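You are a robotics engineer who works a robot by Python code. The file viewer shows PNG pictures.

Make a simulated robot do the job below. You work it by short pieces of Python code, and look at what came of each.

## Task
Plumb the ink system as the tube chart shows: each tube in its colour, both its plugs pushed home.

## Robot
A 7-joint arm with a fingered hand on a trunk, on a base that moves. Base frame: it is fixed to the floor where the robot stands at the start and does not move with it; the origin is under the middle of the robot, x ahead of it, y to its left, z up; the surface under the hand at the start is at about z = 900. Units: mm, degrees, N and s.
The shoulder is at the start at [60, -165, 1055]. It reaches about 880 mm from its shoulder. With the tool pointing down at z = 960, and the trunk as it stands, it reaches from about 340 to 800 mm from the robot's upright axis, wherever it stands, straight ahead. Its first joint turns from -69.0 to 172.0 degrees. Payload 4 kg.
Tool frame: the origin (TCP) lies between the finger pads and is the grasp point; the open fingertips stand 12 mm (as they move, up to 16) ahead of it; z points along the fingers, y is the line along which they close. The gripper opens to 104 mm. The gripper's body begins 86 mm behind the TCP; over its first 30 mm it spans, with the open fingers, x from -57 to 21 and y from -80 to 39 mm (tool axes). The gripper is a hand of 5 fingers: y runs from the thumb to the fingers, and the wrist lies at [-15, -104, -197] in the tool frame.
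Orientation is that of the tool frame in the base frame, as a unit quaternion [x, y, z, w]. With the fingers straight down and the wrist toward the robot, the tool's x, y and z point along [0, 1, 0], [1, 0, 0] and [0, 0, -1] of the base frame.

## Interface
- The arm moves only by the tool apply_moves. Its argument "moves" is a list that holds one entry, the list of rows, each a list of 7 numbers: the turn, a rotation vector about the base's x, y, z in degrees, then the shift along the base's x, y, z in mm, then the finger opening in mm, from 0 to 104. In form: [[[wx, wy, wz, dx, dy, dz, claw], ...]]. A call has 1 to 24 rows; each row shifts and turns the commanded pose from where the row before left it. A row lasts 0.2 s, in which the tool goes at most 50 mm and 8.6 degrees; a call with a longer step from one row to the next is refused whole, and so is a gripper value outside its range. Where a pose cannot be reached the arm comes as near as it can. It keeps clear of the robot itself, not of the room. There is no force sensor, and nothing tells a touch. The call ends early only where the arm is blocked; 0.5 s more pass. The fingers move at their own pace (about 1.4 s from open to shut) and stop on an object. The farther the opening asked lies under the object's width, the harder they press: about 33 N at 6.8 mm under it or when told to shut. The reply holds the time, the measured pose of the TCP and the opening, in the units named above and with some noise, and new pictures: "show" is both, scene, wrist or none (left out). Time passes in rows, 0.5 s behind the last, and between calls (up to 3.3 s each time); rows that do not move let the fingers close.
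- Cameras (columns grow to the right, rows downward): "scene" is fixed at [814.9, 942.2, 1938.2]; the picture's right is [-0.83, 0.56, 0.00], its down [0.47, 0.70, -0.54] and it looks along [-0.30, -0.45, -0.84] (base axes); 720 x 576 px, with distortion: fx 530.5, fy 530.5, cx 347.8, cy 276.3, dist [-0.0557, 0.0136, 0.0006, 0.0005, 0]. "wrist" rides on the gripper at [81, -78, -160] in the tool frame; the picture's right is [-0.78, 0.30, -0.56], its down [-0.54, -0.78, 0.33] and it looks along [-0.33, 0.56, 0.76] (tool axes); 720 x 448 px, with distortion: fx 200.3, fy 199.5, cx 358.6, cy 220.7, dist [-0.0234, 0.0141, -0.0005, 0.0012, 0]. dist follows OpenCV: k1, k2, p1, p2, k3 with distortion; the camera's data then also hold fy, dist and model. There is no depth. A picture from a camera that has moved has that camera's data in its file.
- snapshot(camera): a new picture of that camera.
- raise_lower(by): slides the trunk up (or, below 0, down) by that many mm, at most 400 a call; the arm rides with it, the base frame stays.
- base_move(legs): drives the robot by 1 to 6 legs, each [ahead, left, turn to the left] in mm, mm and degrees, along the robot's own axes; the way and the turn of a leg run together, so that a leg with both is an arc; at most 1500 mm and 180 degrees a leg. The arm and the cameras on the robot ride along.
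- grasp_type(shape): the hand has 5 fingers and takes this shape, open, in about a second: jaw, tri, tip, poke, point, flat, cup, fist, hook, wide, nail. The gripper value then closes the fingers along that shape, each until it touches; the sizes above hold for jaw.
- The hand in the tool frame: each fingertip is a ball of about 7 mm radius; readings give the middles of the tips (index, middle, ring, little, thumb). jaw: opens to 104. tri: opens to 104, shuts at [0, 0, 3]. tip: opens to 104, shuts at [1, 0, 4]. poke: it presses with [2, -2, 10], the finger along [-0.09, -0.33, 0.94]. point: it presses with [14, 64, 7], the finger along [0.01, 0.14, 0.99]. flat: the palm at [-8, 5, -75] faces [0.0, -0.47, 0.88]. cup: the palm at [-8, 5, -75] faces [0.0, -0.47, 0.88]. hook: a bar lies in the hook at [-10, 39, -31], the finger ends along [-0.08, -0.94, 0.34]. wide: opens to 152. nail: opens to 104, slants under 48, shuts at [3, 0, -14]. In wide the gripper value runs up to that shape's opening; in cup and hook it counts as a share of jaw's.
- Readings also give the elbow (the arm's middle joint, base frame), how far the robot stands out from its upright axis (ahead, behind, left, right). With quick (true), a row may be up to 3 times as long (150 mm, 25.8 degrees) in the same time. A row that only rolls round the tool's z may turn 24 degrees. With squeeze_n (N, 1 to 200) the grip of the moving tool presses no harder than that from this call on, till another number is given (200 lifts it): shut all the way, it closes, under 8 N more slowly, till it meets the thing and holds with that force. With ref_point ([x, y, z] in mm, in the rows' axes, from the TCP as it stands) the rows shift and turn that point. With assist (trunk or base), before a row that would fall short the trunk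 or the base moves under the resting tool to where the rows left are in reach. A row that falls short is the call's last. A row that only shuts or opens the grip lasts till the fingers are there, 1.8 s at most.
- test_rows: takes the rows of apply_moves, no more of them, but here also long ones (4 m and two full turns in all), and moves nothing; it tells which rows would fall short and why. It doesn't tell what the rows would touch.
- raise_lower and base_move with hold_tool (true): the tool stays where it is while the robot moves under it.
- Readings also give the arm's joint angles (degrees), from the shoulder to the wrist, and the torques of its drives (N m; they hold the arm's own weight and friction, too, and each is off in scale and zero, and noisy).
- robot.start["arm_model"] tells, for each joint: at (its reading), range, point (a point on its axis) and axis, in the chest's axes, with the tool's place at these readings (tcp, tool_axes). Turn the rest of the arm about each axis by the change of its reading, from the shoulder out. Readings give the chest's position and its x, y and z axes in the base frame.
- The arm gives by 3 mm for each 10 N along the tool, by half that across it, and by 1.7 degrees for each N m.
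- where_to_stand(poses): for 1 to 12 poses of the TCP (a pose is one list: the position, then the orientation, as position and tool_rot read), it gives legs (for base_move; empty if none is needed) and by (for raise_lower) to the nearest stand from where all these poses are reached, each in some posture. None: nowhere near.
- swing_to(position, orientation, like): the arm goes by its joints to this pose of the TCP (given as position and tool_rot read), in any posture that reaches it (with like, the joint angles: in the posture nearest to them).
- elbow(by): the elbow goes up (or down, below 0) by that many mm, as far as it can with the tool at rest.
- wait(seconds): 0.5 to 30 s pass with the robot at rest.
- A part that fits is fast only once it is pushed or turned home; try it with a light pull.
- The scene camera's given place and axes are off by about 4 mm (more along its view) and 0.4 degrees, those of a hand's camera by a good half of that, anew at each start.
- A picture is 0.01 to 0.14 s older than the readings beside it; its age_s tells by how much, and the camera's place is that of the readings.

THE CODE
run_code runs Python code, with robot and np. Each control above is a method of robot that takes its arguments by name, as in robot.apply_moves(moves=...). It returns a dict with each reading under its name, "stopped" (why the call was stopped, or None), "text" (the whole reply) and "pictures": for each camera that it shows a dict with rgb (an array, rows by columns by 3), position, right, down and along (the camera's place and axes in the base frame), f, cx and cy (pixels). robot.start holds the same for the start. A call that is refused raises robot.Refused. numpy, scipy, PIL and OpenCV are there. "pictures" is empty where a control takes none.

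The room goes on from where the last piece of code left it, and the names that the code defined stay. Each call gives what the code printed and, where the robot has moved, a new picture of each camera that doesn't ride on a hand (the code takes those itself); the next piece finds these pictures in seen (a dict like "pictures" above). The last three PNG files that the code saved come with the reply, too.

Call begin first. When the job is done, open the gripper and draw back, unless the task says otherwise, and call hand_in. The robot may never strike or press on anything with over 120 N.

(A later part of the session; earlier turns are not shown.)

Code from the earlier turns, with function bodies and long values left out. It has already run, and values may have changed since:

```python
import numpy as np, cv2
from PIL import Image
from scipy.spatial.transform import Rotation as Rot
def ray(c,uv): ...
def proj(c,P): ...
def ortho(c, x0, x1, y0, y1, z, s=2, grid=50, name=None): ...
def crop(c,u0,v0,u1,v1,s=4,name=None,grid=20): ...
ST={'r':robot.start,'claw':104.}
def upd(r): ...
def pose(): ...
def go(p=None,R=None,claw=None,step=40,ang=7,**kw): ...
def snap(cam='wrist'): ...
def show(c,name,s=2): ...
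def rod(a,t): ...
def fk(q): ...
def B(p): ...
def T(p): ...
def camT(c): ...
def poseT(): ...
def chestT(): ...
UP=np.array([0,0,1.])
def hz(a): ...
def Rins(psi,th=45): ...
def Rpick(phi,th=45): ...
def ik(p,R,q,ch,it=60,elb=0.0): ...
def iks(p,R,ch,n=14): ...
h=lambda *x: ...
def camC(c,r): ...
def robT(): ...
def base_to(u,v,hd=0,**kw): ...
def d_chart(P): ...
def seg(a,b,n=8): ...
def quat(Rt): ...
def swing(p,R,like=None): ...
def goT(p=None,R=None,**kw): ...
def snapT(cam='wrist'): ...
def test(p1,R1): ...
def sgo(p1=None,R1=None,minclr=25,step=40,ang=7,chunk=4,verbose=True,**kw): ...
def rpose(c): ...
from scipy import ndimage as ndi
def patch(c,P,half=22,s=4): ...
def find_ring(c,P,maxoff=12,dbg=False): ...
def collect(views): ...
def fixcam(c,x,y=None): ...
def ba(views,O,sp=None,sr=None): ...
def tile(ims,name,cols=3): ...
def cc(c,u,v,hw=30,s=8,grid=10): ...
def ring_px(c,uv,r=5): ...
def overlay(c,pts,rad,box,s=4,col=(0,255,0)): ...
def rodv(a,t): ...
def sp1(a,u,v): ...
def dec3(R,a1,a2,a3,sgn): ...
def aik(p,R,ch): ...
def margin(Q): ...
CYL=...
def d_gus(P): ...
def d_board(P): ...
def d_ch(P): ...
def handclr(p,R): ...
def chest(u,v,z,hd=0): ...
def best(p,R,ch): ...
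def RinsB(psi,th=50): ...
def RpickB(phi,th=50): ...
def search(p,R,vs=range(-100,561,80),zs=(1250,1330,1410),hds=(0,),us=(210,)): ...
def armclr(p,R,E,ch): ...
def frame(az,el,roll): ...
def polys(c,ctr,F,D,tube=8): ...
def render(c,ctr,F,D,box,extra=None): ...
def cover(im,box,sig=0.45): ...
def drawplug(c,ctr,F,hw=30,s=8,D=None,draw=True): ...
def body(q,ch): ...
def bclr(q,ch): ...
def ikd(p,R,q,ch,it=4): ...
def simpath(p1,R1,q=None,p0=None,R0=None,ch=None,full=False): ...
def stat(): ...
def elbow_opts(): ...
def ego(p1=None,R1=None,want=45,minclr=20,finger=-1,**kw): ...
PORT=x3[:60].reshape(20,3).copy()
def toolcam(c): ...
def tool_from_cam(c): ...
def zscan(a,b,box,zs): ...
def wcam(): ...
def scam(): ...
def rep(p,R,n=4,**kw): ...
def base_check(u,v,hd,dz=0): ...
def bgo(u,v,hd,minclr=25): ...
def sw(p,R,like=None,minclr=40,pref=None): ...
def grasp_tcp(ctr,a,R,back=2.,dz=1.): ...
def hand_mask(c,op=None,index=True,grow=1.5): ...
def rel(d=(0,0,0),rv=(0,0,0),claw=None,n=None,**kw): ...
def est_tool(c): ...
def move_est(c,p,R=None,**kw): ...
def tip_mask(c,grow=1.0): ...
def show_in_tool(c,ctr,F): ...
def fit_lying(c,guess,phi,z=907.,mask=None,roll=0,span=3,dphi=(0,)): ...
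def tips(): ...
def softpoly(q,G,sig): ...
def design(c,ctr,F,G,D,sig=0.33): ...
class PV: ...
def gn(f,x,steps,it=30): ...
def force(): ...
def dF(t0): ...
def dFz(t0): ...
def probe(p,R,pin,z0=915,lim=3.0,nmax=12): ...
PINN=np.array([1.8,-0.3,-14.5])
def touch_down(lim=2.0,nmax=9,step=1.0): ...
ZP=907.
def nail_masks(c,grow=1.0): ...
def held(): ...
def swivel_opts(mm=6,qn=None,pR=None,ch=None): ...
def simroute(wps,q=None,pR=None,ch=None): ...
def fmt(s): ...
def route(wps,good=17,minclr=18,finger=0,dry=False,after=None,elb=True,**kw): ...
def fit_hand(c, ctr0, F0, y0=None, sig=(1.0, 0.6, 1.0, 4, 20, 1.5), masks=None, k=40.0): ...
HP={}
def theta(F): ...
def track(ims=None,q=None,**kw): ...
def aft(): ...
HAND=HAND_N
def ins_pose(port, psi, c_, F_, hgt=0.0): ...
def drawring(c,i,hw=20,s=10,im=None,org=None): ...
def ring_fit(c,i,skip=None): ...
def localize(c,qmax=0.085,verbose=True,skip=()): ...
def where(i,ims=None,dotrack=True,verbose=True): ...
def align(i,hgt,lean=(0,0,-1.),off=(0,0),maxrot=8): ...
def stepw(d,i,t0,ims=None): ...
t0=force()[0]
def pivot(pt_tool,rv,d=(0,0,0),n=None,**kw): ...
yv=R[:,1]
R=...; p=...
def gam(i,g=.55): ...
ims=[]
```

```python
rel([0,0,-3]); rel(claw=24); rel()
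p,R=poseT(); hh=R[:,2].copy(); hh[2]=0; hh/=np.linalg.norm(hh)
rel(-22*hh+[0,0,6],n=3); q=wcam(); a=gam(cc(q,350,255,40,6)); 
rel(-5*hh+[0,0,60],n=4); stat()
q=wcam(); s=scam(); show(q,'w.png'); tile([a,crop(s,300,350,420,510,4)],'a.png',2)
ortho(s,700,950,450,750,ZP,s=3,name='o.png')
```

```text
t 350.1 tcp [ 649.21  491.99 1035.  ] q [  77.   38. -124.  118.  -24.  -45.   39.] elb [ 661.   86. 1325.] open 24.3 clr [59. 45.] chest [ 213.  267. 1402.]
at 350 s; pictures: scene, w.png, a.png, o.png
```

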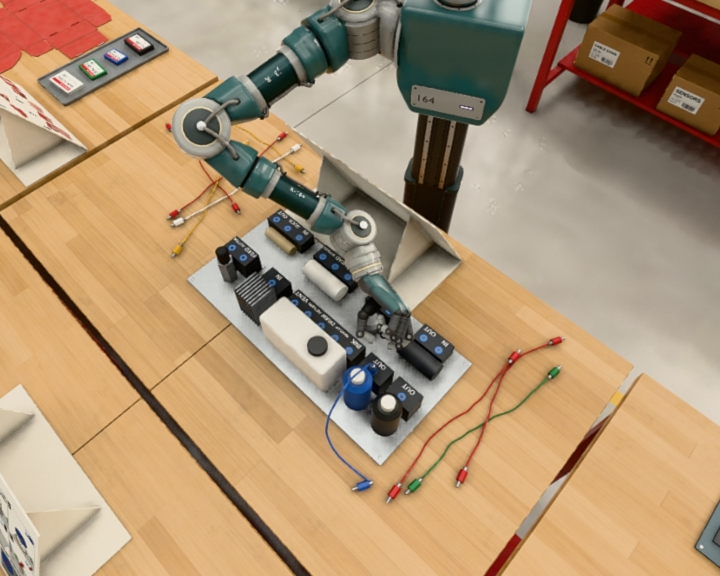

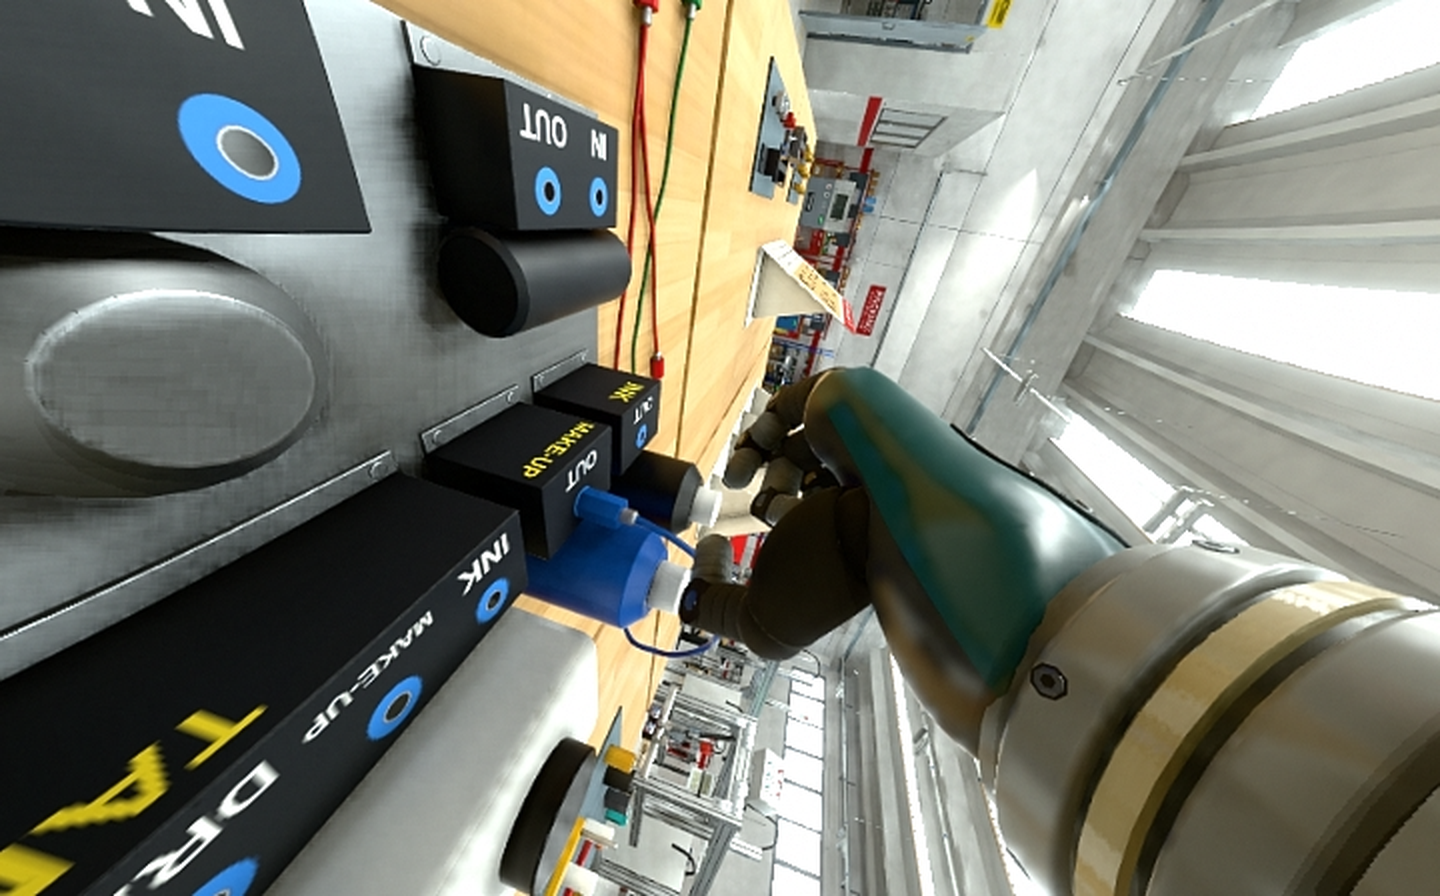

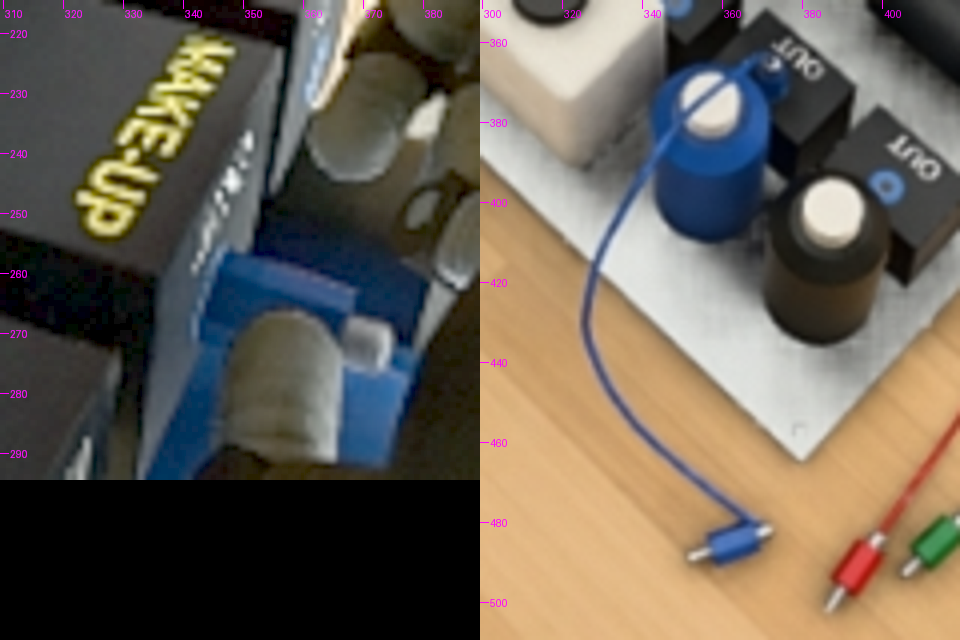

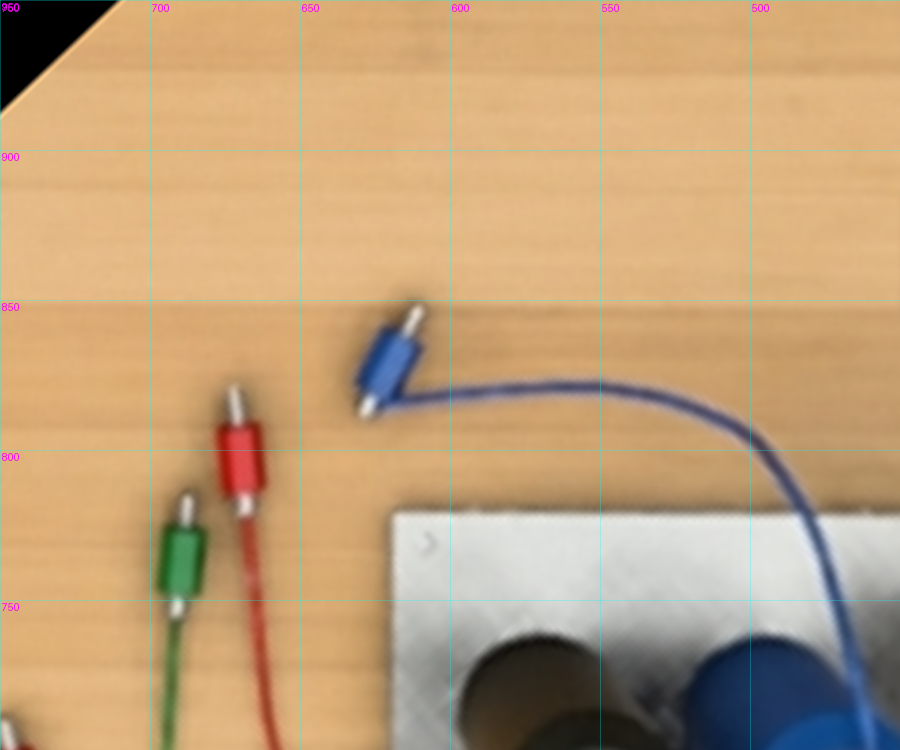

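```python
DONE={1:'blue'}
wps=[([640,520,1130],RinsB(25,45)),([680,640,1130],RinsB(10,10)),([760,690,1080],Rins(165,15))]
route(wps,dry=True)
ok=route(wps)
q=wcam(); show(q,'w.png')
for phi,tl in [(-28,35),(-28,20),(-28,0),(152,0),(152,35),(120,35)]:
    R=Rins(phi,tl); print(phi,tl); rep(np.array([829,620,910])-R@PINN,R,2,hds=(-25,0,25),vs=range(200,561,60),zs=(1250,1330,1410))
```

```text
-43 q[ 80.  -1. -98.  33. 120. -46. -24.] clr 52 fing 69 marg 20 j6 29 err 0.2 score 22.6
elbow -43 [  65.   42. -110.  118.  -19.  -41.   24.]
t 357.1 tcp [ 759.99  689.32 1080.  ] q [ 79.   0. -96.  36. 116. -46. -22.] elb [ 628.  304. 1339.] open 24.3 clr [159. 103.] chest [ 214.  268. 1406.]
-28 35
hand clr board 2.0 chart 382.0
  s 19 (210, 560, 1330, 25) [  77.    8. -129.   48.  -97.   94.   22.] [ 642.  548. 1243.] clr 83
  s 18 (210, 500, 1330, 25) [  71.   -6. -129.   25.  -96.   96.   12.] [ 597.  553. 1211.] clr 58
-28 20
hand clr board 7.0 chart 386.0
  s 23 (210, 560, 1330, 25) [  78.   10. -125.   45.  -89.   93.    8.] [ 649.  533. 1251.] clr 85
  s 20 (210, 500, 1330, 25) [  72.   -4. -125.   21.  -88.   96.   -2.] [ 605.  546. 1218.] clr 62
-28 0
hand clr board 8.0 chart 390.0
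  s 20 (210, 560, 1330, 25) [  76.   10. -123.   31.  -76.   96.  -16.] [ 644.  537. 1240.] clr 81
  s 13 (210, 560, 1250, 25) [  90.   14. -133.   46.  -65.   97.  -12.] [ 663.  517. 1239.] clr 26
152 0
hand clr board 8.0 chart 300.0
  s 27 (210, 560, 1410, 25) [ 46.  44. -74.  69.  81. -29. -22.] [ 598.  312. 1236.] clr 52
  s 27 (210, 500, 1410, 25) [ 51.  37. -79.  65.  76. -29. -14.] [ 614.  297. 1235.] clr 52
152 35
hand clr board 5.0 chart 364.0
  s 37 (210, 560, 1330, 25) [  69.   41. -110.   47.  -17.   53.  122.] [ 647.  354. 1229.] clr 72
  s 36 (210, 500, 1330, 25) [  71.   33. -112.   44.  -14.   50.  125.] [ 654.  337. 1226.] clr 72
120 35
hand clr board 5.0 chart 317.0
  s 11 (210, 500, 1330, 25) [ 45.  46. -66.  74.  92. -27.  13.] [ 595.  243. 1159.] clr 20
  s 11 (210, 440, 1330, 25) [ 55.  40. -81.  70.  91. -21.  22.] [ 622.  228. 1175.] clr 20
at 357 s; pictures: scene, w.png
```

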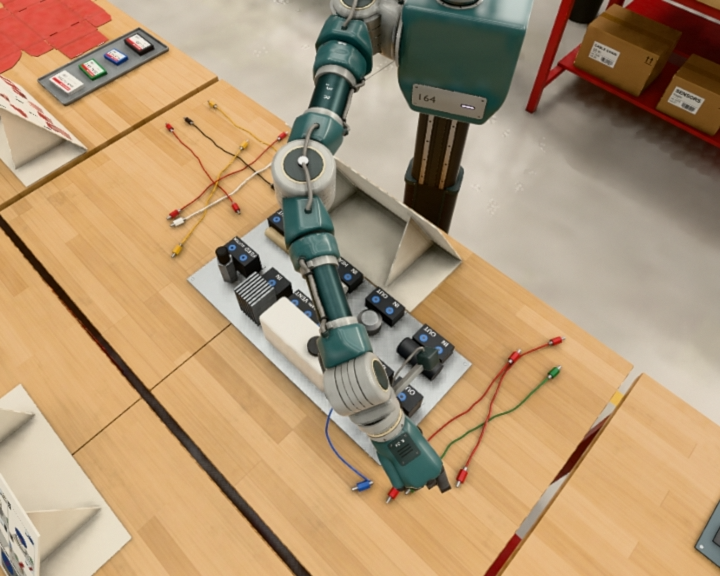

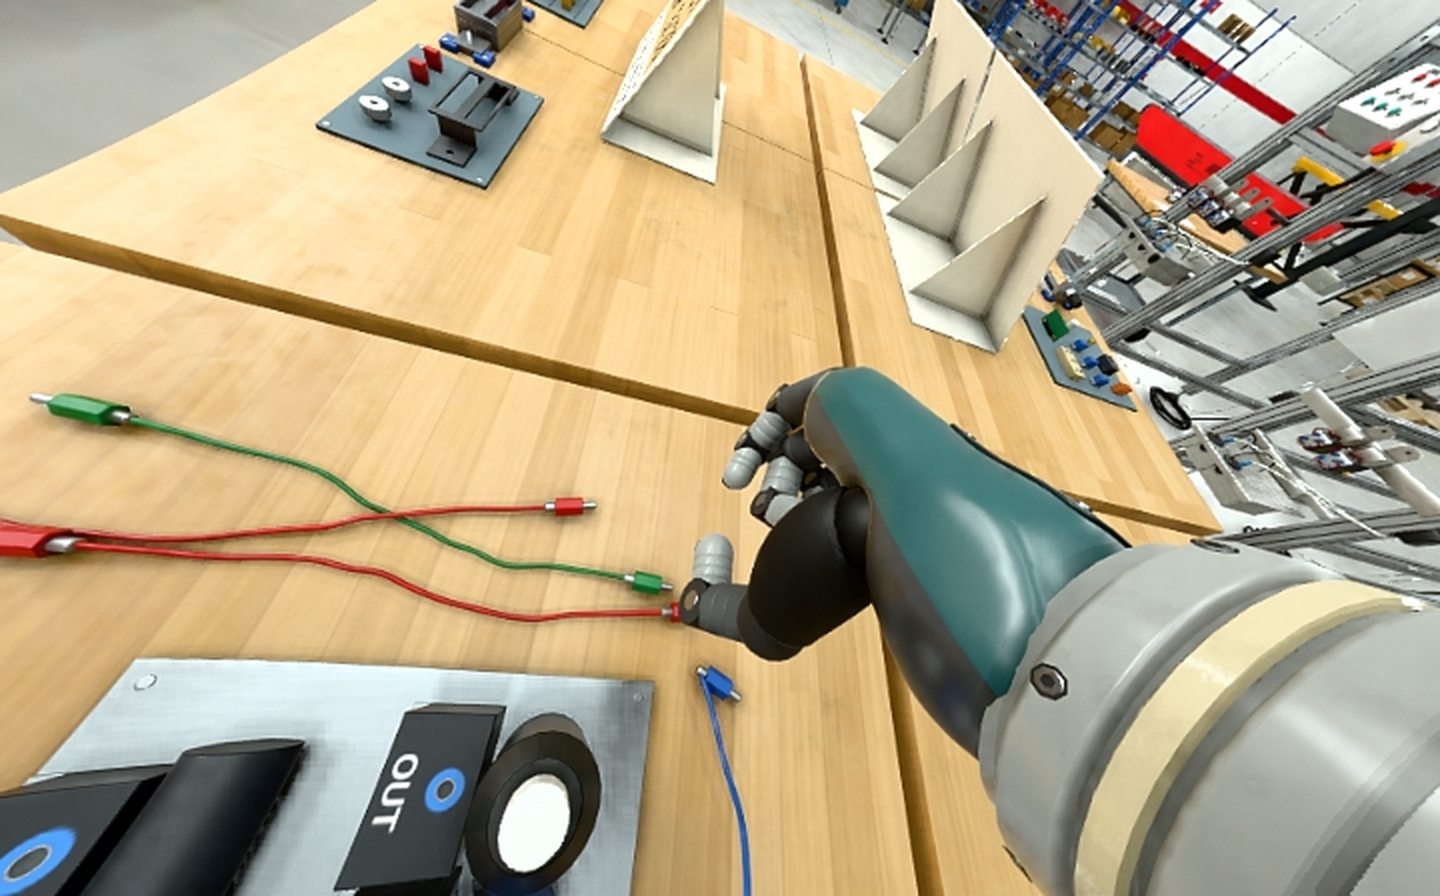

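```python
def sim_hold(u,v,hd,dz=0,q=None,pR=None,ch0=None):
    if ch0 is None:
        u0,v0,h0=robT(); z0=chestT()[0][2]
    else: u0,v0,z0,h0=ch0
    q=np.array(ST['r']['joint angles']) if q is None else q; p,R=pR or poseT(); clr=mm=s6=1e9; em=0
    path=[(u0,v0,z0,h0+t*(hd-h0)) for t in np.linspace(0,1,int(abs(hd-h0)/5)+2)]+[(u0+t*(u-u0),v0+t*(v-v0),z0+t*dz,hd) for t in np.linspace(0,1,int(np.hypot(np.hypot(u-u0,v-v0),dz)/25)+2)]
    for c in path:
        ch=chest(*c); q,e=ikd(p,R,q,ch); clr=min(clr,bclr(q,ch)[0]); mm=min(mm,margin(q)); s6=min(s6,abs(q[5])); em=max(em,e)
    return dict(q=q,clr=clr,fc=0,mm=mm,s6=s6,err=em,score=min(clr/2.2,mm*1.2,s6*1.3+6,22)+.01*(min(clr,80)+mm+min(s6,30))-em)
def bhold(u,v,hd,dry=False,good=15):
    assert u<=218 and -170<=v<=560 and -35<=hd<=36
    s=sim_hold(u,v,hd); dzb=0
    if s['score']<good:
        for dz,qq in swivel_opts():
            s2=sim_hold(u,v,hd,q=qq); s2['score']-=abs(dz)*.005
            if s2['score']>s['score']+(2 if dzb==0 else 0): s,dzb=s2,dz
    if dry or s['clr']<22 or s['err']>3: print('hold sim',round(dzb),fmt(s)); return False
    if dzb: upd(robot.elbow(by=float(dzb))); print('elbow',round(dzb))
    p0=poseT()[0]; print('base',np.round(base_to(u,v,hd,hold_tool=True),1),'tool moved',poseT()[0]-p0); stat(); return True
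def trunk(z,hold=True):
    dz=z-chestT()[0][2]; dz=min(dz,ST['r']['trunk travel left (down, up)'][1]-1)
    if abs(dz)<5: return True
    if hold:
        s=sim_hold(*robT(),dz=dz)
        if s['clr']<22 or s['err']>3: print('trunk sim',fmt(s)); return False
    upd(robot.raise_lower(by=float(dz),hold_tool=hold)); return True
bhold(210,550,25); trunk(1350); stat()
Rg=Rins(-28,35); g=np.array([829,620,910])-Rg@PINN
wps=[([800,660,1090],Rins(120,25)),([810,650,1090],Rins(70,30)),([820,640,1090],Rins(20,35)),(g+[0,0,150],Rg),(g,Rg)]
for k in range(1,6): route(wps[:k],dry=True)
```

```text
base [213.1 544.8  25.2] tool moved [ 2.86 -2.36  2.2 ]
t 363.6 tcp [ 762.85  686.96 1082.2 ] q [  80.   50. -100.   89.  111.  -40.  -20.] elb [ 654.  298. 1366.] open 24.3 clr [163. 102.] chest [ 218.  545. 1409.]
t 365.3 tcp [ 762.02  687.34 1082.8 ] q [ 87.  52. -99.  93. 111. -45. -15.] elb [ 650.  289. 1336.] open 24.3 clr [123. 104.] chest [ 218.  545. 1351.]
0 q[  94.   60. -110.  104.   74.  -31.   57.] clr 124 fing 103 marg 37 j6 30 err 0.0 score 23.5
0 q[  84.   55. -101.  116.   32.  -71.  132.] clr 120 fing 103 marg 28 j6 30 err 0.0 score 23.3
0 q[  74.   35.  -88.  104.   33. -114.  168.] clr 103 fing 87 marg 1 j6 30 err 0.1 score 2.2
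-133 q[  42.  -21.    9.   66.  -74. -113.  137.] clr -31 fing 68 marg 1 j6 61 err 0.2 score -14.8
-133 q[ 41. -17.  13.  42. -68. -99. 159.] clr -31 fing 2 marg 1 j6 61 err 0.2 score -14.8
at 365 s; pictures: scene
```

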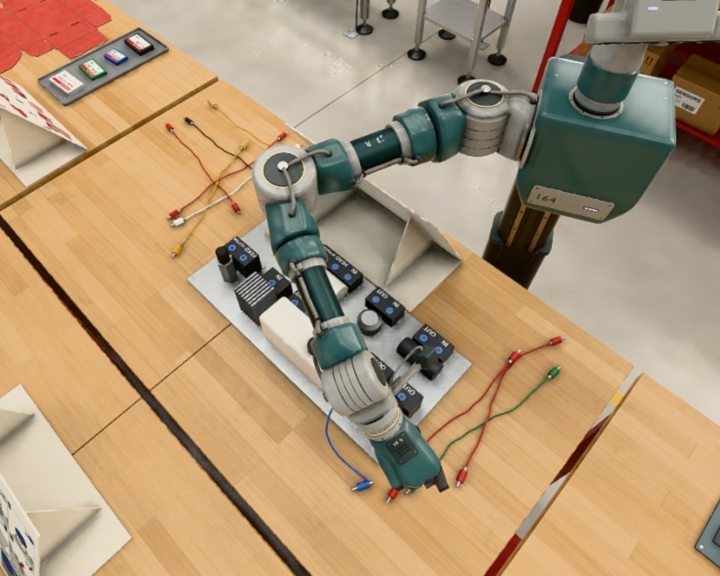

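```python
def opts(p,R,ch=None,n=6,near=None):
    ch=ch or chestT(); p=np.array(p,float); Q,E=aik(p,R,ch)
    if not len(Q): print('no IK'); return
    m=margin(Q); c=armclr(p,R,E,ch); sc=np.minimum(m,c/2.2)+.01*m+.005*c
    for k in np.argsort(-sc)[:n]: print('  ',Q[k].round(),E[k].round(),'marg',m[k].round(),'clr',c[k].round())
opts(g,Rg); print(); opts(g+[-30,30,180],Rg)
```

```text
[  73.    4. -128.   42.  -98.   94.   21.] [ 637.  550. 1241.] marg 19.0 clr 92.0
   [  72.    5. -122.   42. -104.   96.   20.] [ 636.  543. 1233.] marg 19.0 clr 88.0
   [  70.    6. -116.   42. -110.   99.   20.] [ 635.  537. 1225.] marg 16.0 clr 84.0
   [  68.    7. -110.   42. -115.  101.   19.] [ 633.  532. 1216.] marg 14.0 clr 80.0
   [  75.    3. -133.   42.  -93.   92.   21.] [ 636.  557. 1249.] marg 14.0 clr 96.0
   [  75.    3. -133.   42.   87.  -92. -159.] [ 636.  557. 1249.] marg 13.0 clr 96.0

   [ 100.    8. -132.   70.  -81.  103.   29.] [ 658.  537. 1396.] marg 12.0 clr 141.0
   [ 100.    8. -132.   70.   99. -103. -151.] [ 658.  537. 1396.] marg 12.0 clr 141.0
   [ 102.    5. -137.   70.  -77.  100.   28.] [ 652.  548. 1409.] marg 10.0 clr 143.0
   [ 102.    5. -137.   70.  103. -100. -152.] [ 652.  548. 1409.] marg 10.0 clr 143.0
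   [  97.   10. -127.   70.  -86.  107.   29.] [ 663.  527. 1382.] marg 8.0 clr 137.0
   [  97.   10. -127.   70.   94. -107. -151.] [ 663.  527. 1382.] marg 8.0 clr 137.0
at 365 s; pictures: none, as the robot has not moved
```

```python
CYL0=CYL.copy()
def set_done(i,col):
    global CYL
    DONE[i]=col; CYL=np.vstack([CYL0]+[[PORT[j][0],PORT[j][1],7.5,PORT[j][2]+24] for j in DONE])
set_done(1,'blue')
def jpath(q1,n=9):
    q0=np.array(ST['r']['joint angles']); cp,cR=chestT()
    for t in np.linspace(0,1,n):
        q=q0+t*(np.array(q1)-q0); print('   ',(cp+cR@fk(q)[0]).round(),np.round(bclr(q,(cp,cR))))
jpath([100,8,-132,70,-81,103,29])
ok=sw(g+[-30,30,180],Rg,[100,8,-132,70,-81,103,29],minclr=50)
a=hz(-28); lf=hz(62)
ok=ok and route([(g-45*a-15*lf+[0,0,45],Rg)],finger=-5)
q=wcam(); show(q,'w.png'); cc(q,*proj(q,[829,620,907]),40,8).save('a.png')
```

```text
[ 760.  686. 1084.] [123. 104.]
    [ 839.  737. 1088.] [124. 168.]
    [ 867.  802. 1126.] [126. 220.]
    [ 830.  864. 1158.] [128. 246.]
    [ 750.  895. 1148.] [130. 241.]
    [ 679.  871. 1096.] [132. 194.]
    [ 664.  797. 1035.] [135. 135.]
    [ 718.  706. 1017.] [138.  78.]
    [ 805.  644. 1076.] [141.  89.]
swing to [ 100.    8. -132.   70.  -81.  103.   29.] clr [123.  63.]
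t 370.1 tcp [ 803.85  646.39 1077.1 ] q [ 100.    8. -131.   71.  -82.  103.   30.] elb [ 655.  531. 1395.] open 24.3 clr [141.  92.] chest [ 219.  548. 1350.]
t 372.1 tcp [791.26 624.78 942.1 ] q [  83.   10. -128.   65.  -94.   99.   33.] elb [ 657.  529. 1291.] open 24.3 clr [66.  9.] chest [ 219.  547. 1342.]
at 372 s; pictures: scene, w.png, a.png
```

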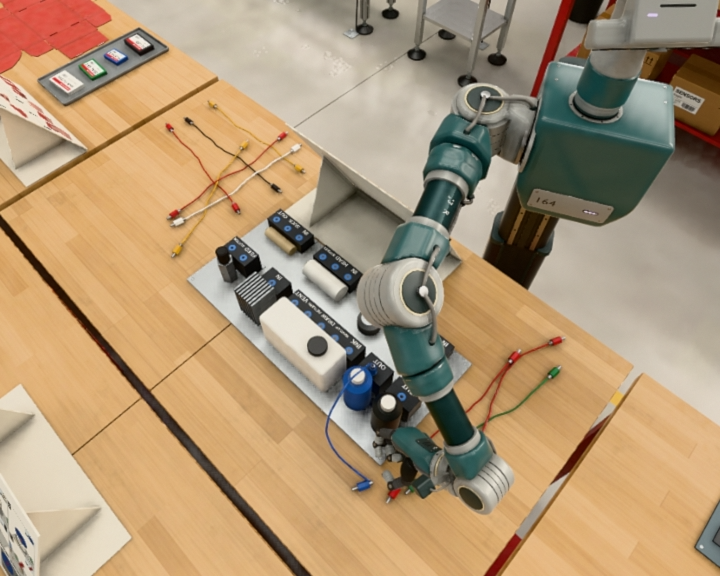

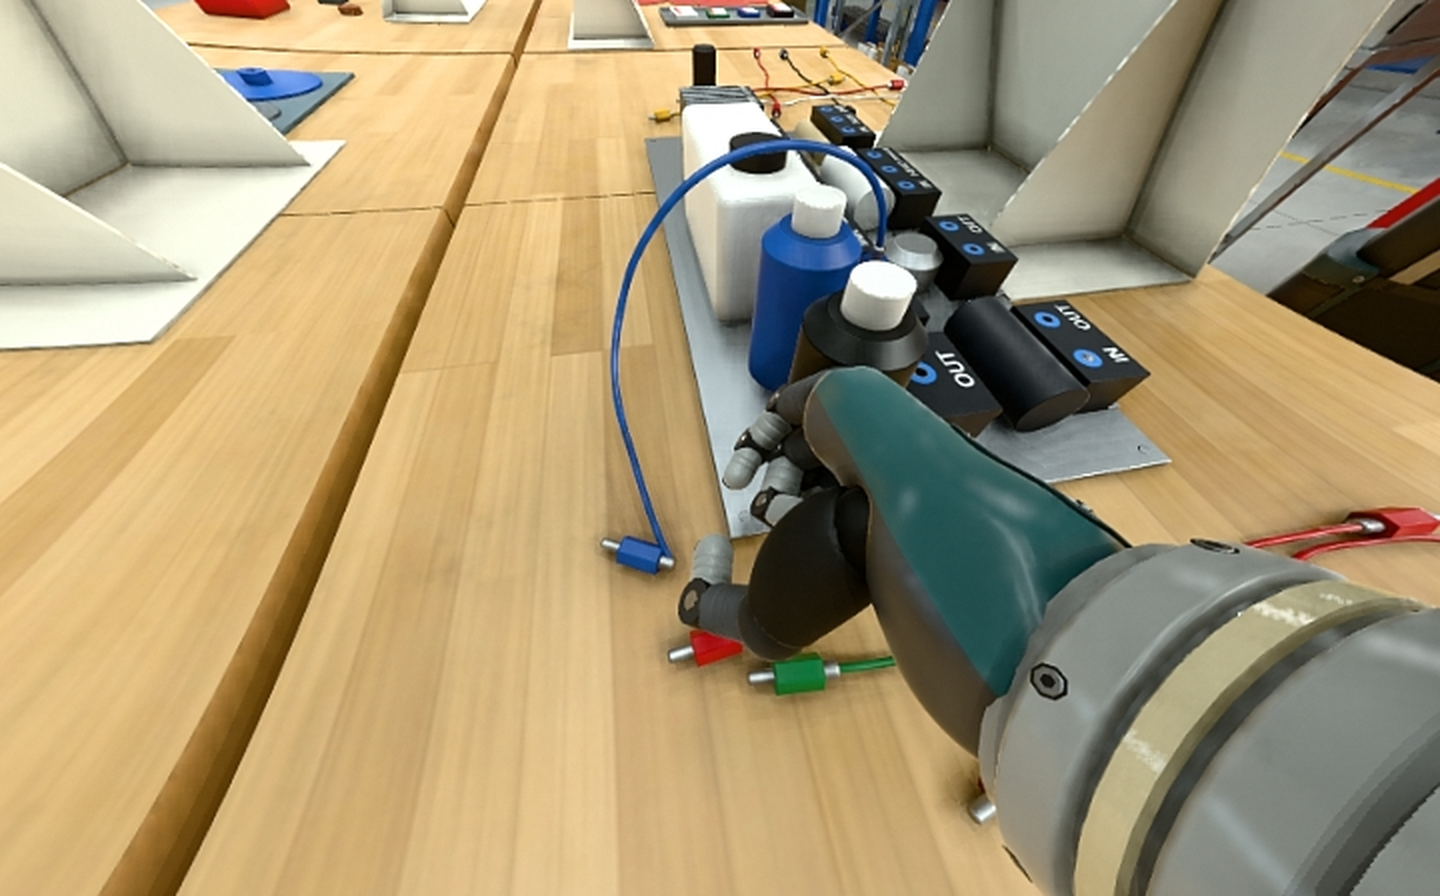

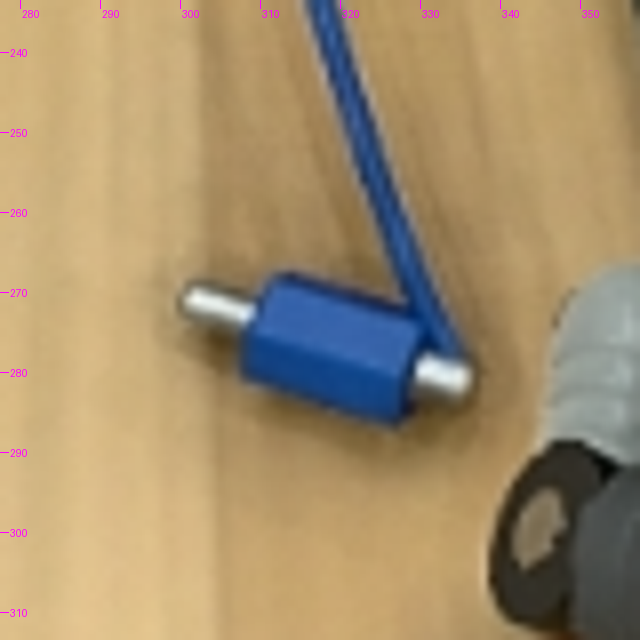

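```python
def colmask(c,col):
    f=c['rgb'].astype(float); r,g_,b=f[...,0],f[...,1],f[...,2]
    return {'blue':(b>r+25),'red':(r>g_*2.0)&(r>60),'green':(g_>r+10)&(g_>b+5),'yellow':(r>b*3.2)&(g_>r*.62)&(r>110),'black':(f.max(2)<70),'white':(f.min(2)>190)}[col]
def trace(cw,cs,pix,col,zr=(900,1130)):
    dm=ndi.distance_transform_edt(~colmask(cs,col)); out=[]
    for uv in pix:
        d=ray(cw,uv); ts=np.arange(60,600,1.); P=cw['position']+ts[:,None]*d; P=P[(P[:,2]>zr[0])&(P[:,2]<zr[1])]
        u=proj(cs,P); dd=ndi.map_coordinates(dm,[u[:,1],u[:,0]],order=1,mode='nearest'); k=np.nonzero(dd<.6)[0]
        grp=np.split(k,np.nonzero(np.diff(k)>1)[0]+1) if len(k) else []
        print(uv,[P[gq].mean(0).round() for gq in grp])
s=scam()
trace(q,s,[(329,270),(323,253),(317,233),(311,210),(307,180),(313,140),(335,100),(380,74),(420,77)],'blue')
m,mi=nail_masks(q); ctr,F,x,rs=fit_lying(q,[829,620],-28,z=ZP,mask=m,span=3); print(x,rs)
drawplug(q,ctr,F).save('a.png')
```

```text
(329, 270) [array([817., 619., 910.])]
(323, 253) [array([821., 602., 920.])]
(317, 233) []
(311, 210) []
(307, 180) [array([826., 538., 966.])]
(313, 140) []
(335, 100) [array([ 787.,  506., 1030.])]
(380, 74) [array([ 751.,  519., 1053.]), array([652., 183., 940.])]
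(420, 77) [array([ 769.,  629., 1088.]), array([ 720.,  529., 1053.]), array([ 703.,  494., 1040.]), array([ 682.,  451., 1025.])]
[827.01 623.27 -27.13   1.54] 8.173975449627363
at 372 s; pictures: a.png
```

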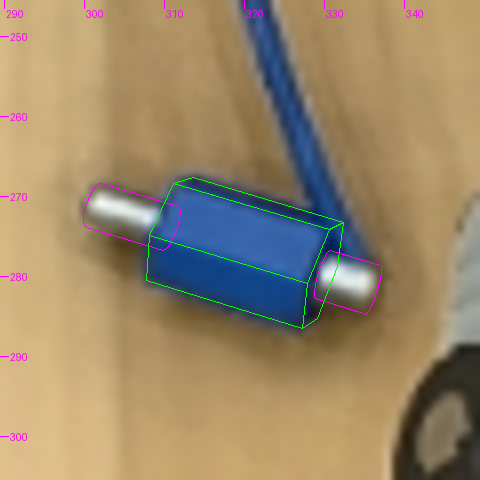

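```python
for pos in ([827,623],[835,645],[860,620],[880,600]):
    for phi in (10,30,50,70):
        R=Rins(phi,35); p=np.r_[pos,910]-R@PINN; b,c_=handclr(p,R); s_=best(p,R,chestT())
        print(pos,phi,'clr',b[[4,10,11,14,15,16,17,18,19,20]].min().round(),'score',round(s_[0]),None if s_[1] is None else s_[1].round())
```

```text
[827, 623] 10 clr 15.0 score 25 [  76.   21. -122.   79. -132.   89.   14.]
[827, 623] 30 clr 0.0 score 17 [  79.   27. -129.   89. -145.   79.    8.]
[827, 623] 50 clr -29.0 score -1 [ 33.  40. -63.  95.  -2. -73. 138.]
[827, 623] 70 clr -35.0 score -9 [ 30.  47. -60.  96.   2. -52. 123.]
[835, 645] 10 clr 15.0 score 27 [  75.   18. -120.   74. -132.   89.   11.]
[835, 645] 30 clr 17.0 score 20 [  78.   25. -126.   85. -144.   79.    6.]
[835, 645] 50 clr -6.0 score 3 [ 56.  40. -93.  92.   8. -73. 155.]
[835, 645] 70 clr -31.0 score -12 [ 28.  41. -54.  93.   2. -53. 117.]
[860, 620] 10 clr 21.0 score 26 [  73.   22. -117.   72. -136.   87.    7.]
[860, 620] 30 clr 13.0 score 12 [  80.   27. -129.   84. -144.   74.    5.]
[860, 620] 50 clr -21.0 score -9 [ 27.  35. -49.  90.  -5. -69. 127.]
[860, 620] 70 clr -23.0 score -10 [ 29.  44. -53.  90.   6. -49. 114.]
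[880, 600] 10 clr 21.0 score 23 [  75.   24. -121.   71. -134.   83.    6.]
[880, 600] 30 clr 7.0 score 5 [  79.   31. -127.   82. -146.   72.    2.]
[880, 600] 50 clr -26.0 score -12 [ 25.  35. -43.  88.  -4. -65. 122.]
[880, 600] 70 clr -12.0 score -5 [ 31.  46. -54.  87.   9. -45. 113.]
at 372 s; pictures: none, as the robot has not moved
```

```python
a=F[:,0]; lf=np.cross(UP,a); R=Rins(x[2],35); g=ctr-2.5*a-R@PINN
rel(claw=40); move_est(q,g-8*lf-6*a+[0,0,32],R); move_est(wcam(),g-8*lf-4*a+[0,0,8],R); G=[wcam()]
m,mi=nail_masks(G[0]); ctr,F,x,rs=fit_lying(G[0],ctr,x[2],z=ZP,mask=m|(mi>.1),span=0); print(x,rs)
a=F[:,0]; lf=np.cross(UP,a); g=ctr-2.5*a-R@PINN
move_est(G[0],g-8*lf+[0,0,6],R); rel(8*lf,claw=25,n=4); rel(); G.append(wcam()); print(est_tool(G[-1])[0]-g)
tile([cc(k,360,258,36,8) for k in G],'a.png')
```

```text
[828.12 624.41 -28.42   3.38] 7.961790415948467
[-0.07 -0.36  7.44]
at 378 s; pictures: scene, a.png
```

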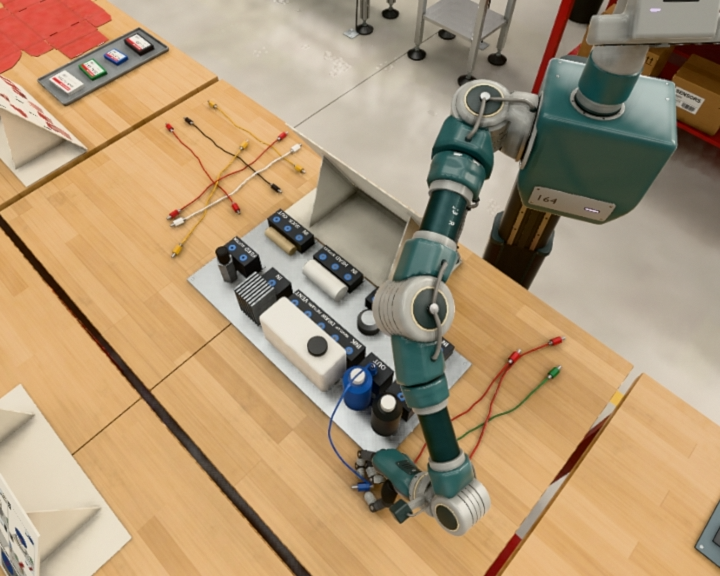

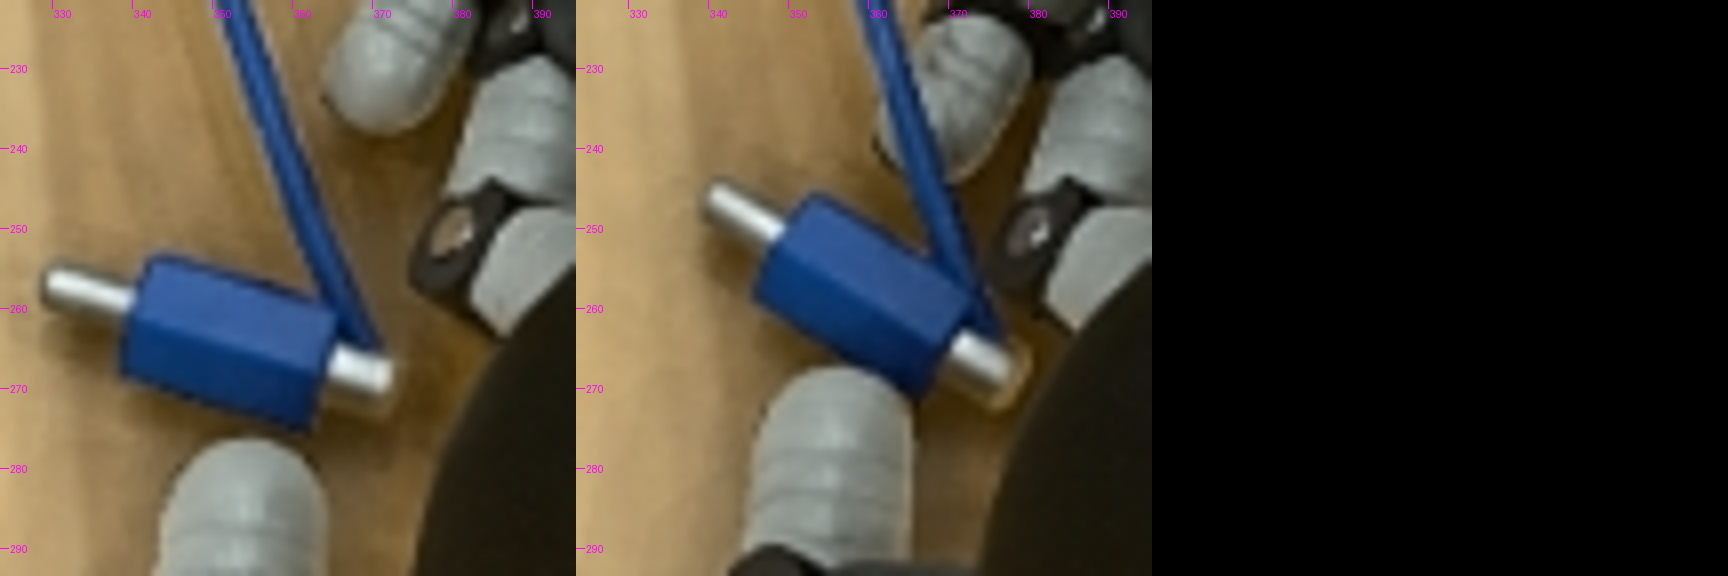

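```python
q=G[-1]; m,mi=nail_masks(q); ctr,F,x,rs=fit_lying(q,ctr,-42,z=ZP,mask=m|(mi>.1),span=3,dphi=(-5,0,5)); print(x,rs); ims=[drawplug(q,ctr,F)]
a=F[:,0]; R=Rins(x[2],35); g=ctr-2.5*a-R@PINN
print(fmt(simroute([(g,R)])))
move_est(q,g+[0,0,7],R); rel([0,0,-2]); print(touch_down(2.0)); q=wcam(); p,Rr=est_tool(q); print(p+Rr@PINN)
m,mi=nail_masks(q); ctr,F,x,rs=fit_lying(q,ctr,x[2],z=ZP,mask=m|(mi>.1),span=1.5); print(x,rs); show_in_tool(q,ctr,F); ims.append(drawplug(q,ctr,F))
rel(claw=0,squeeze_n=10); rel(n=2); print(tips()); g1=wcam(); ims.append(cc(g1,360,258))
tile(ims,'a.png')
```

```text
[828.58 624.91 -44.12   3.6 ] 8.245226472379352
q[  66.   -6. -121.   12.  -96.  100.   15.] clr 52 fing 1 marg 10 j6 98 err 5.5 score 7.2
[np.float64(0.9), np.float64(2.1)]
[826.02 624.95 908.19]
[830.31 625.18 -45.02   3.54] 9.164634926706075
in tool: ctr [  3.99  -2.95 -11.57] axis [0.82 0.04 0.57]
(10.5, [3.3, 10.8, -14.1], [3.1, -14.7, -15.4])
at 384 s; pictures: scene, a.png
```

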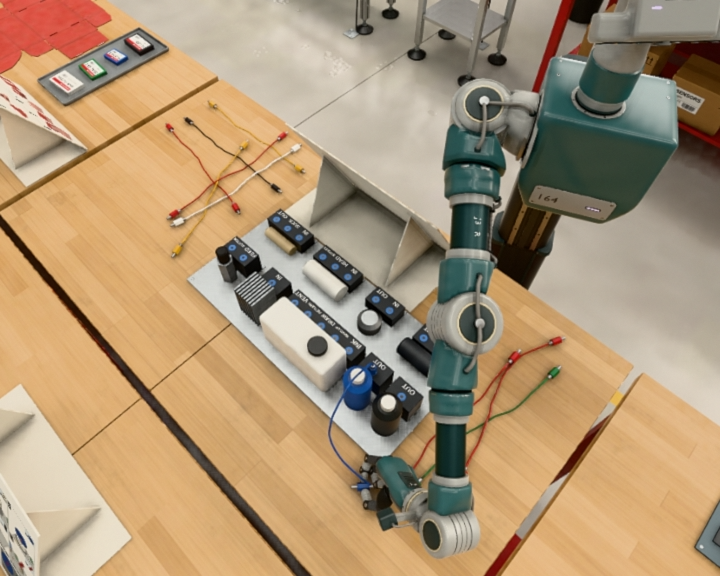

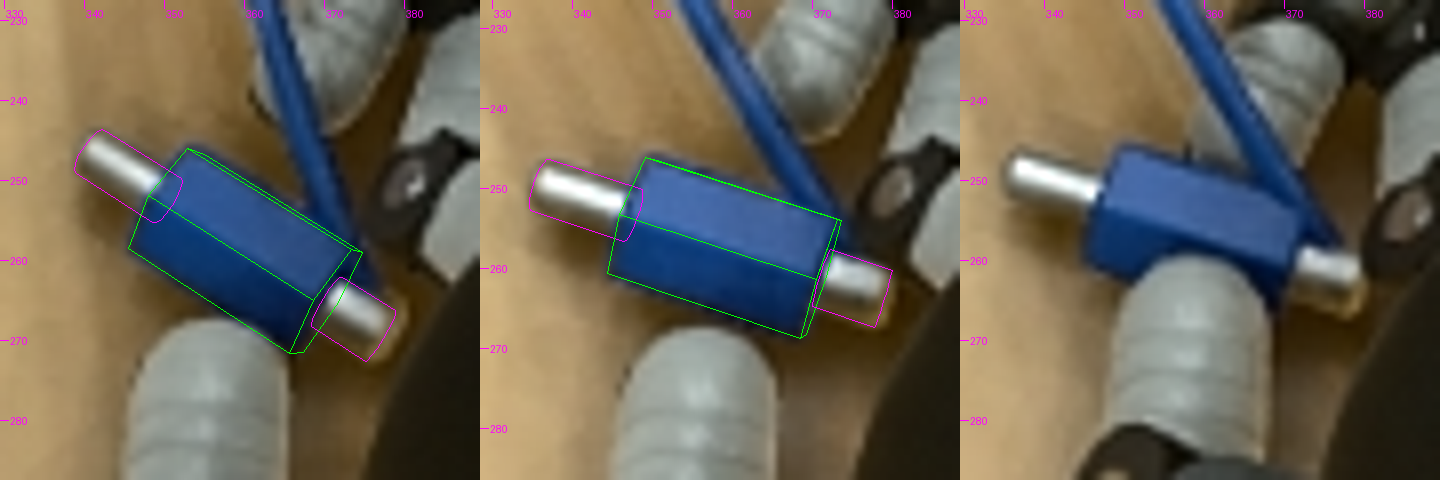

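```python
p,Rr=tool_from_cam(g1); ims=[]
c_,F_,y,rs=fit_hand(g1,Rr.T@(ctr-p),Rr.T@F,sig=(1.5,3,.5,15,2,10)); print(c_,F_[:,0],theta(F_),y,rs); HP.update(c0=c_,F0=F_,y=None)
rel([-3,-6,25],n=4); print(tips()); track(ims); stat()
def slerp(R0,R1,t): return Rot.from_rotvec(Rot.from_matrix(R1@R0.T).as_rotvec()*t).as_matrix()@R0
def densify(wps,p0,R0,dl=20,da=5):
    out=[]
    for k,(p1,R1) in enumerate(wps):
        p1=np.array(p1,float); n=max(1,int(np.ceil(np.linalg.norm(p1-p0)/dl)),int(np.ceil(np.degrees(Rot.from_matrix(R1@R0.T).magnitude())/da)))
        out+=[(p0+t*(p1-p0),slerp(R0,R1,t)) for t in np.linspace(0,1,n+1)[1:]]; p0,R0=p1,R1
    return out
def dp_path(path,ch,q0=None,maxd=22):
    # best bottleneck path through the analytic solutions
    prevQ=None; hist=[]
    for p,R in path:
        Q,E=aik(p,R,ch)
        if not len(Q): return -99,len(hist),None
        sc=np.minimum(np.minimum(margin(Q)*1.2,armclr(p,R,E,ch)/2.2),np.abs(Q[:,5])*1.3+10); cost=np.exp(-sc/6)*30
        if prevQ is None:
            tot=cost+(0 if q0 is None else np.where(np.abs(Q-q0).max(1)<maxd,np.abs(Q-q0).sum(1)*.02,1e9)); bk=np.zeros(len(Q),int)
        else:
            D=np.abs(Q[:,None]-prevQ[None]); M=np.where(D.max(2)<maxd,tot[None]+(D**2).sum(2)*.002,1e9); bk=M.argmin(1); tot=M.min(1)+cost
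        if tot.min()>1e8: return -98,len(hist),None
        hist.append((Q,E,sc,bk)); prevQ=Q
    k=tot.argmin(); out=[]
    for Q,E,sc,bk in hist[::-1]: out.append((Q[k],E[k],sc[k])); k=bk[k]
    out=out[::-1]; return min(o[2] for o in out),tot.min(),out
R1=poseT()[1]; pe,R2=ins_pose(PORT[3],18,HP['c'],HP['F'],85); print(pe)
mid=[([830,530,1090],slerp(R1,R2,.33)),([770,440,1110],slerp(R1,R2,.66)),(pe,R2)]
for st in [(210,550,1350,25),(210,550,1410,25),(210,450,1410,25),(210,350,1410,25),(210,450,1410,0),(210,550,1410,0)]:
    path=densify(mid,np.array([810,590,1020.]),R1); sc,tot,out=dp_path(path,chest(*st)); print(st,round(sc),round(tot))
    if out: 
        for o in out[::5]+[out[-1]]: print('    ',o[0].round(),o[1].round(),round(o[2]))
tile(ims,'a.png')
```

```text
[  3.1   -2.38 -10.3 ] [0.79 0.03 0.61] 52.181723602109095 [ 0.15  0.2   0.43  4.28 -2.72 -1.1 ] 9.623926549524006
(8.6, [3.6, 11.1, -12.9], [3.1, -14.7, -15.4])
  in hand y [ 0.43  0.29  1.14 -1.24  7.1   0.48] theta 59.3 tip [21.65 -1.33  2.08] res 10.7 open 8.6
t 385.2 tcp [827.62 613.17 920.8 ] q [  71.    4. -113.   34. -103.  105.   24.] elb [ 628.  554. 1229.] open 8.6 clr [77. 27.] chest [ 218.  548. 1351.]
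[ 673.34  394.8  1069.2 ]
(210, 550, 1350, 25) 16 27
     [  93.   16. -130.   64.  -80.  101.   35.] [ 665.  496. 1356.] 16
     [  99.   32. -123.   75.  -76.   94.   44.] [ 670.  402. 1389.] 26
     [ 102.   49. -115.   85.  -74.   86.   51.] [ 647.  302. 1392.] 35
     [ 72.  71. -73. 101. -83.  84.  61.] [ 579.  194. 1316.] 37
     [  7.  93. -18. 113. -69.  55.  58.] [ 491.  125. 1366.] 37
     [ 46. 107. -77. 124. -36.  22.  30.] [ 420.  102. 1411.] 24
     [  77.  116. -118.  127.    2.   18.  -14.] [ 346.   86. 1370.] 20
(210, 550, 1410, 25) 7 33
     [  85.   13. -129.   57.  -83.   98.   34.] [ 660.  510. 1369.] 20
     [  93.   30. -123.   71.  -78.   89.   44.] [ 672.  415. 1414.] 28
     [  91.   49. -108.   83.  -81.   83.   51.] [ 650.  305. 1407.] 38
     [ 57.  68. -63.  99. -89.  80.  59.] [ 576.  198. 1340.] 42
     [ -8.  75.   0. 111. -85.  64.  59.] [ 479.  131. 1323.] 40
     [-47.  59.  32. 119. -80.  45.  53.] [ 360.  110. 1286.] 23
     [-59.  47.  33. 121. -60.  31.  31.] [ 277.  115. 1281.] 7
(210, 450, 1410, 25) 13 24
     [  76.   -9. -132.   18.  -80.  104.   20.] [ 593.  523. 1315.] 13
     [  90.   13. -125.   53.  -70.   91.   42.] [ 661.  414. 1400.] 26
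     [  90.   34. -109.   73.  -77.   83.   56.] [ 671.  291. 1407.] 39
     [ 61.  54. -65.  96. -95.  83.  69.] [ 618.  167. 1314.] 38
     [ 25.  66. -31. 112. -97.  67.  76.] [ 533.   82. 1283.] 38
     [ -24.   75.   -1.  125. -101.   29.   84.] [ 455.   21. 1321.] 23
     [ -50.   66.   10.  128. -112.    5.   90.] [ 383.    4. 1309.] 17
(210, 350, 1410, 25) -99 0
(210, 450, 1410, 0) -99 0
(210, 550, 1410, 0) -99 0
at 385 s; pictures: scene, a.png
```

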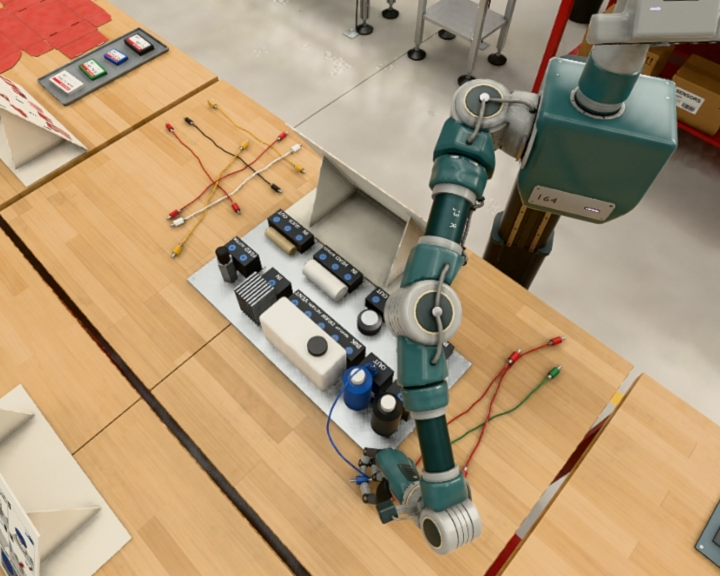

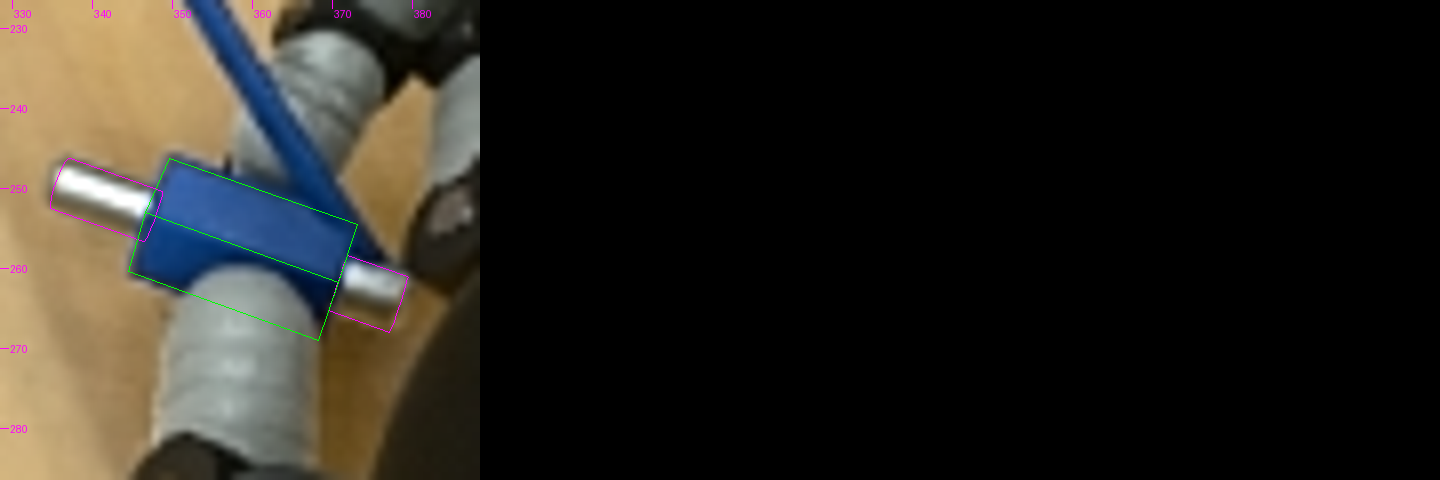

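```python
def lay_pose(xy,phi,z=ZP):
    a=HP['F'][:,0]; n=np.array([0,1.,0]); n=n-a*(a@n); n/=np.linalg.norm(n); A=hz(phi); Y=np.cross(A,UP)
    R=np.array([A,Y,np.cross(A,Y)]).T@np.array([a,n,np.cross(a,n)]); return np.r_[xy,z]-R@HP['c'],R
p,R=lay_pose([892,632],0); print(p,np.degrees(np.arccos(-R[2,2])))
ok=route([(p+[0,0,22],R)],step=15,ang=4,finger=-5) and held()
s=scam(); q=wcam()
rel([0,0,-14],n=3); print(touch_down(1.8,12)); rel(claw=40); rel(); q2=wcam()
a=hz(0); rel([0,0,2]); rel(-40*a+[0,0,3],n=5); q3=wcam(); rel([0,0,35],n=3); q4=wcam(); s2=scam()
tile([cc(k,345,255,60,5,20) for k in (q,q2,q3,q4)]+[crop(k,290,420,410,540,5) for k in (s,s2)],'a.png')
```

```text
[894.38 630.   897.74] 30.707868144784527
elbow 13 [  73.    3. -122.   34.  -94.  102.   24.]
t 390.4 tcp [894.09 628.87 918.2 ] q [  79.   14. -125.   58. -117.   84.    3.] elb [ 661.  500. 1275.] open 8.5 clr [81. 27.] chest [ 218.  547. 1352.]
[np.float64(-0.3), np.float64(0.4), np.float64(0.1), np.float64(-0.4), np.float64(0.0), np.float64(-0.2), np.float64(-0.3), np.float64(-1.2), np.float64(0.9), np.float64(4.2)]
at 401 s; pictures: scene, a.png
```

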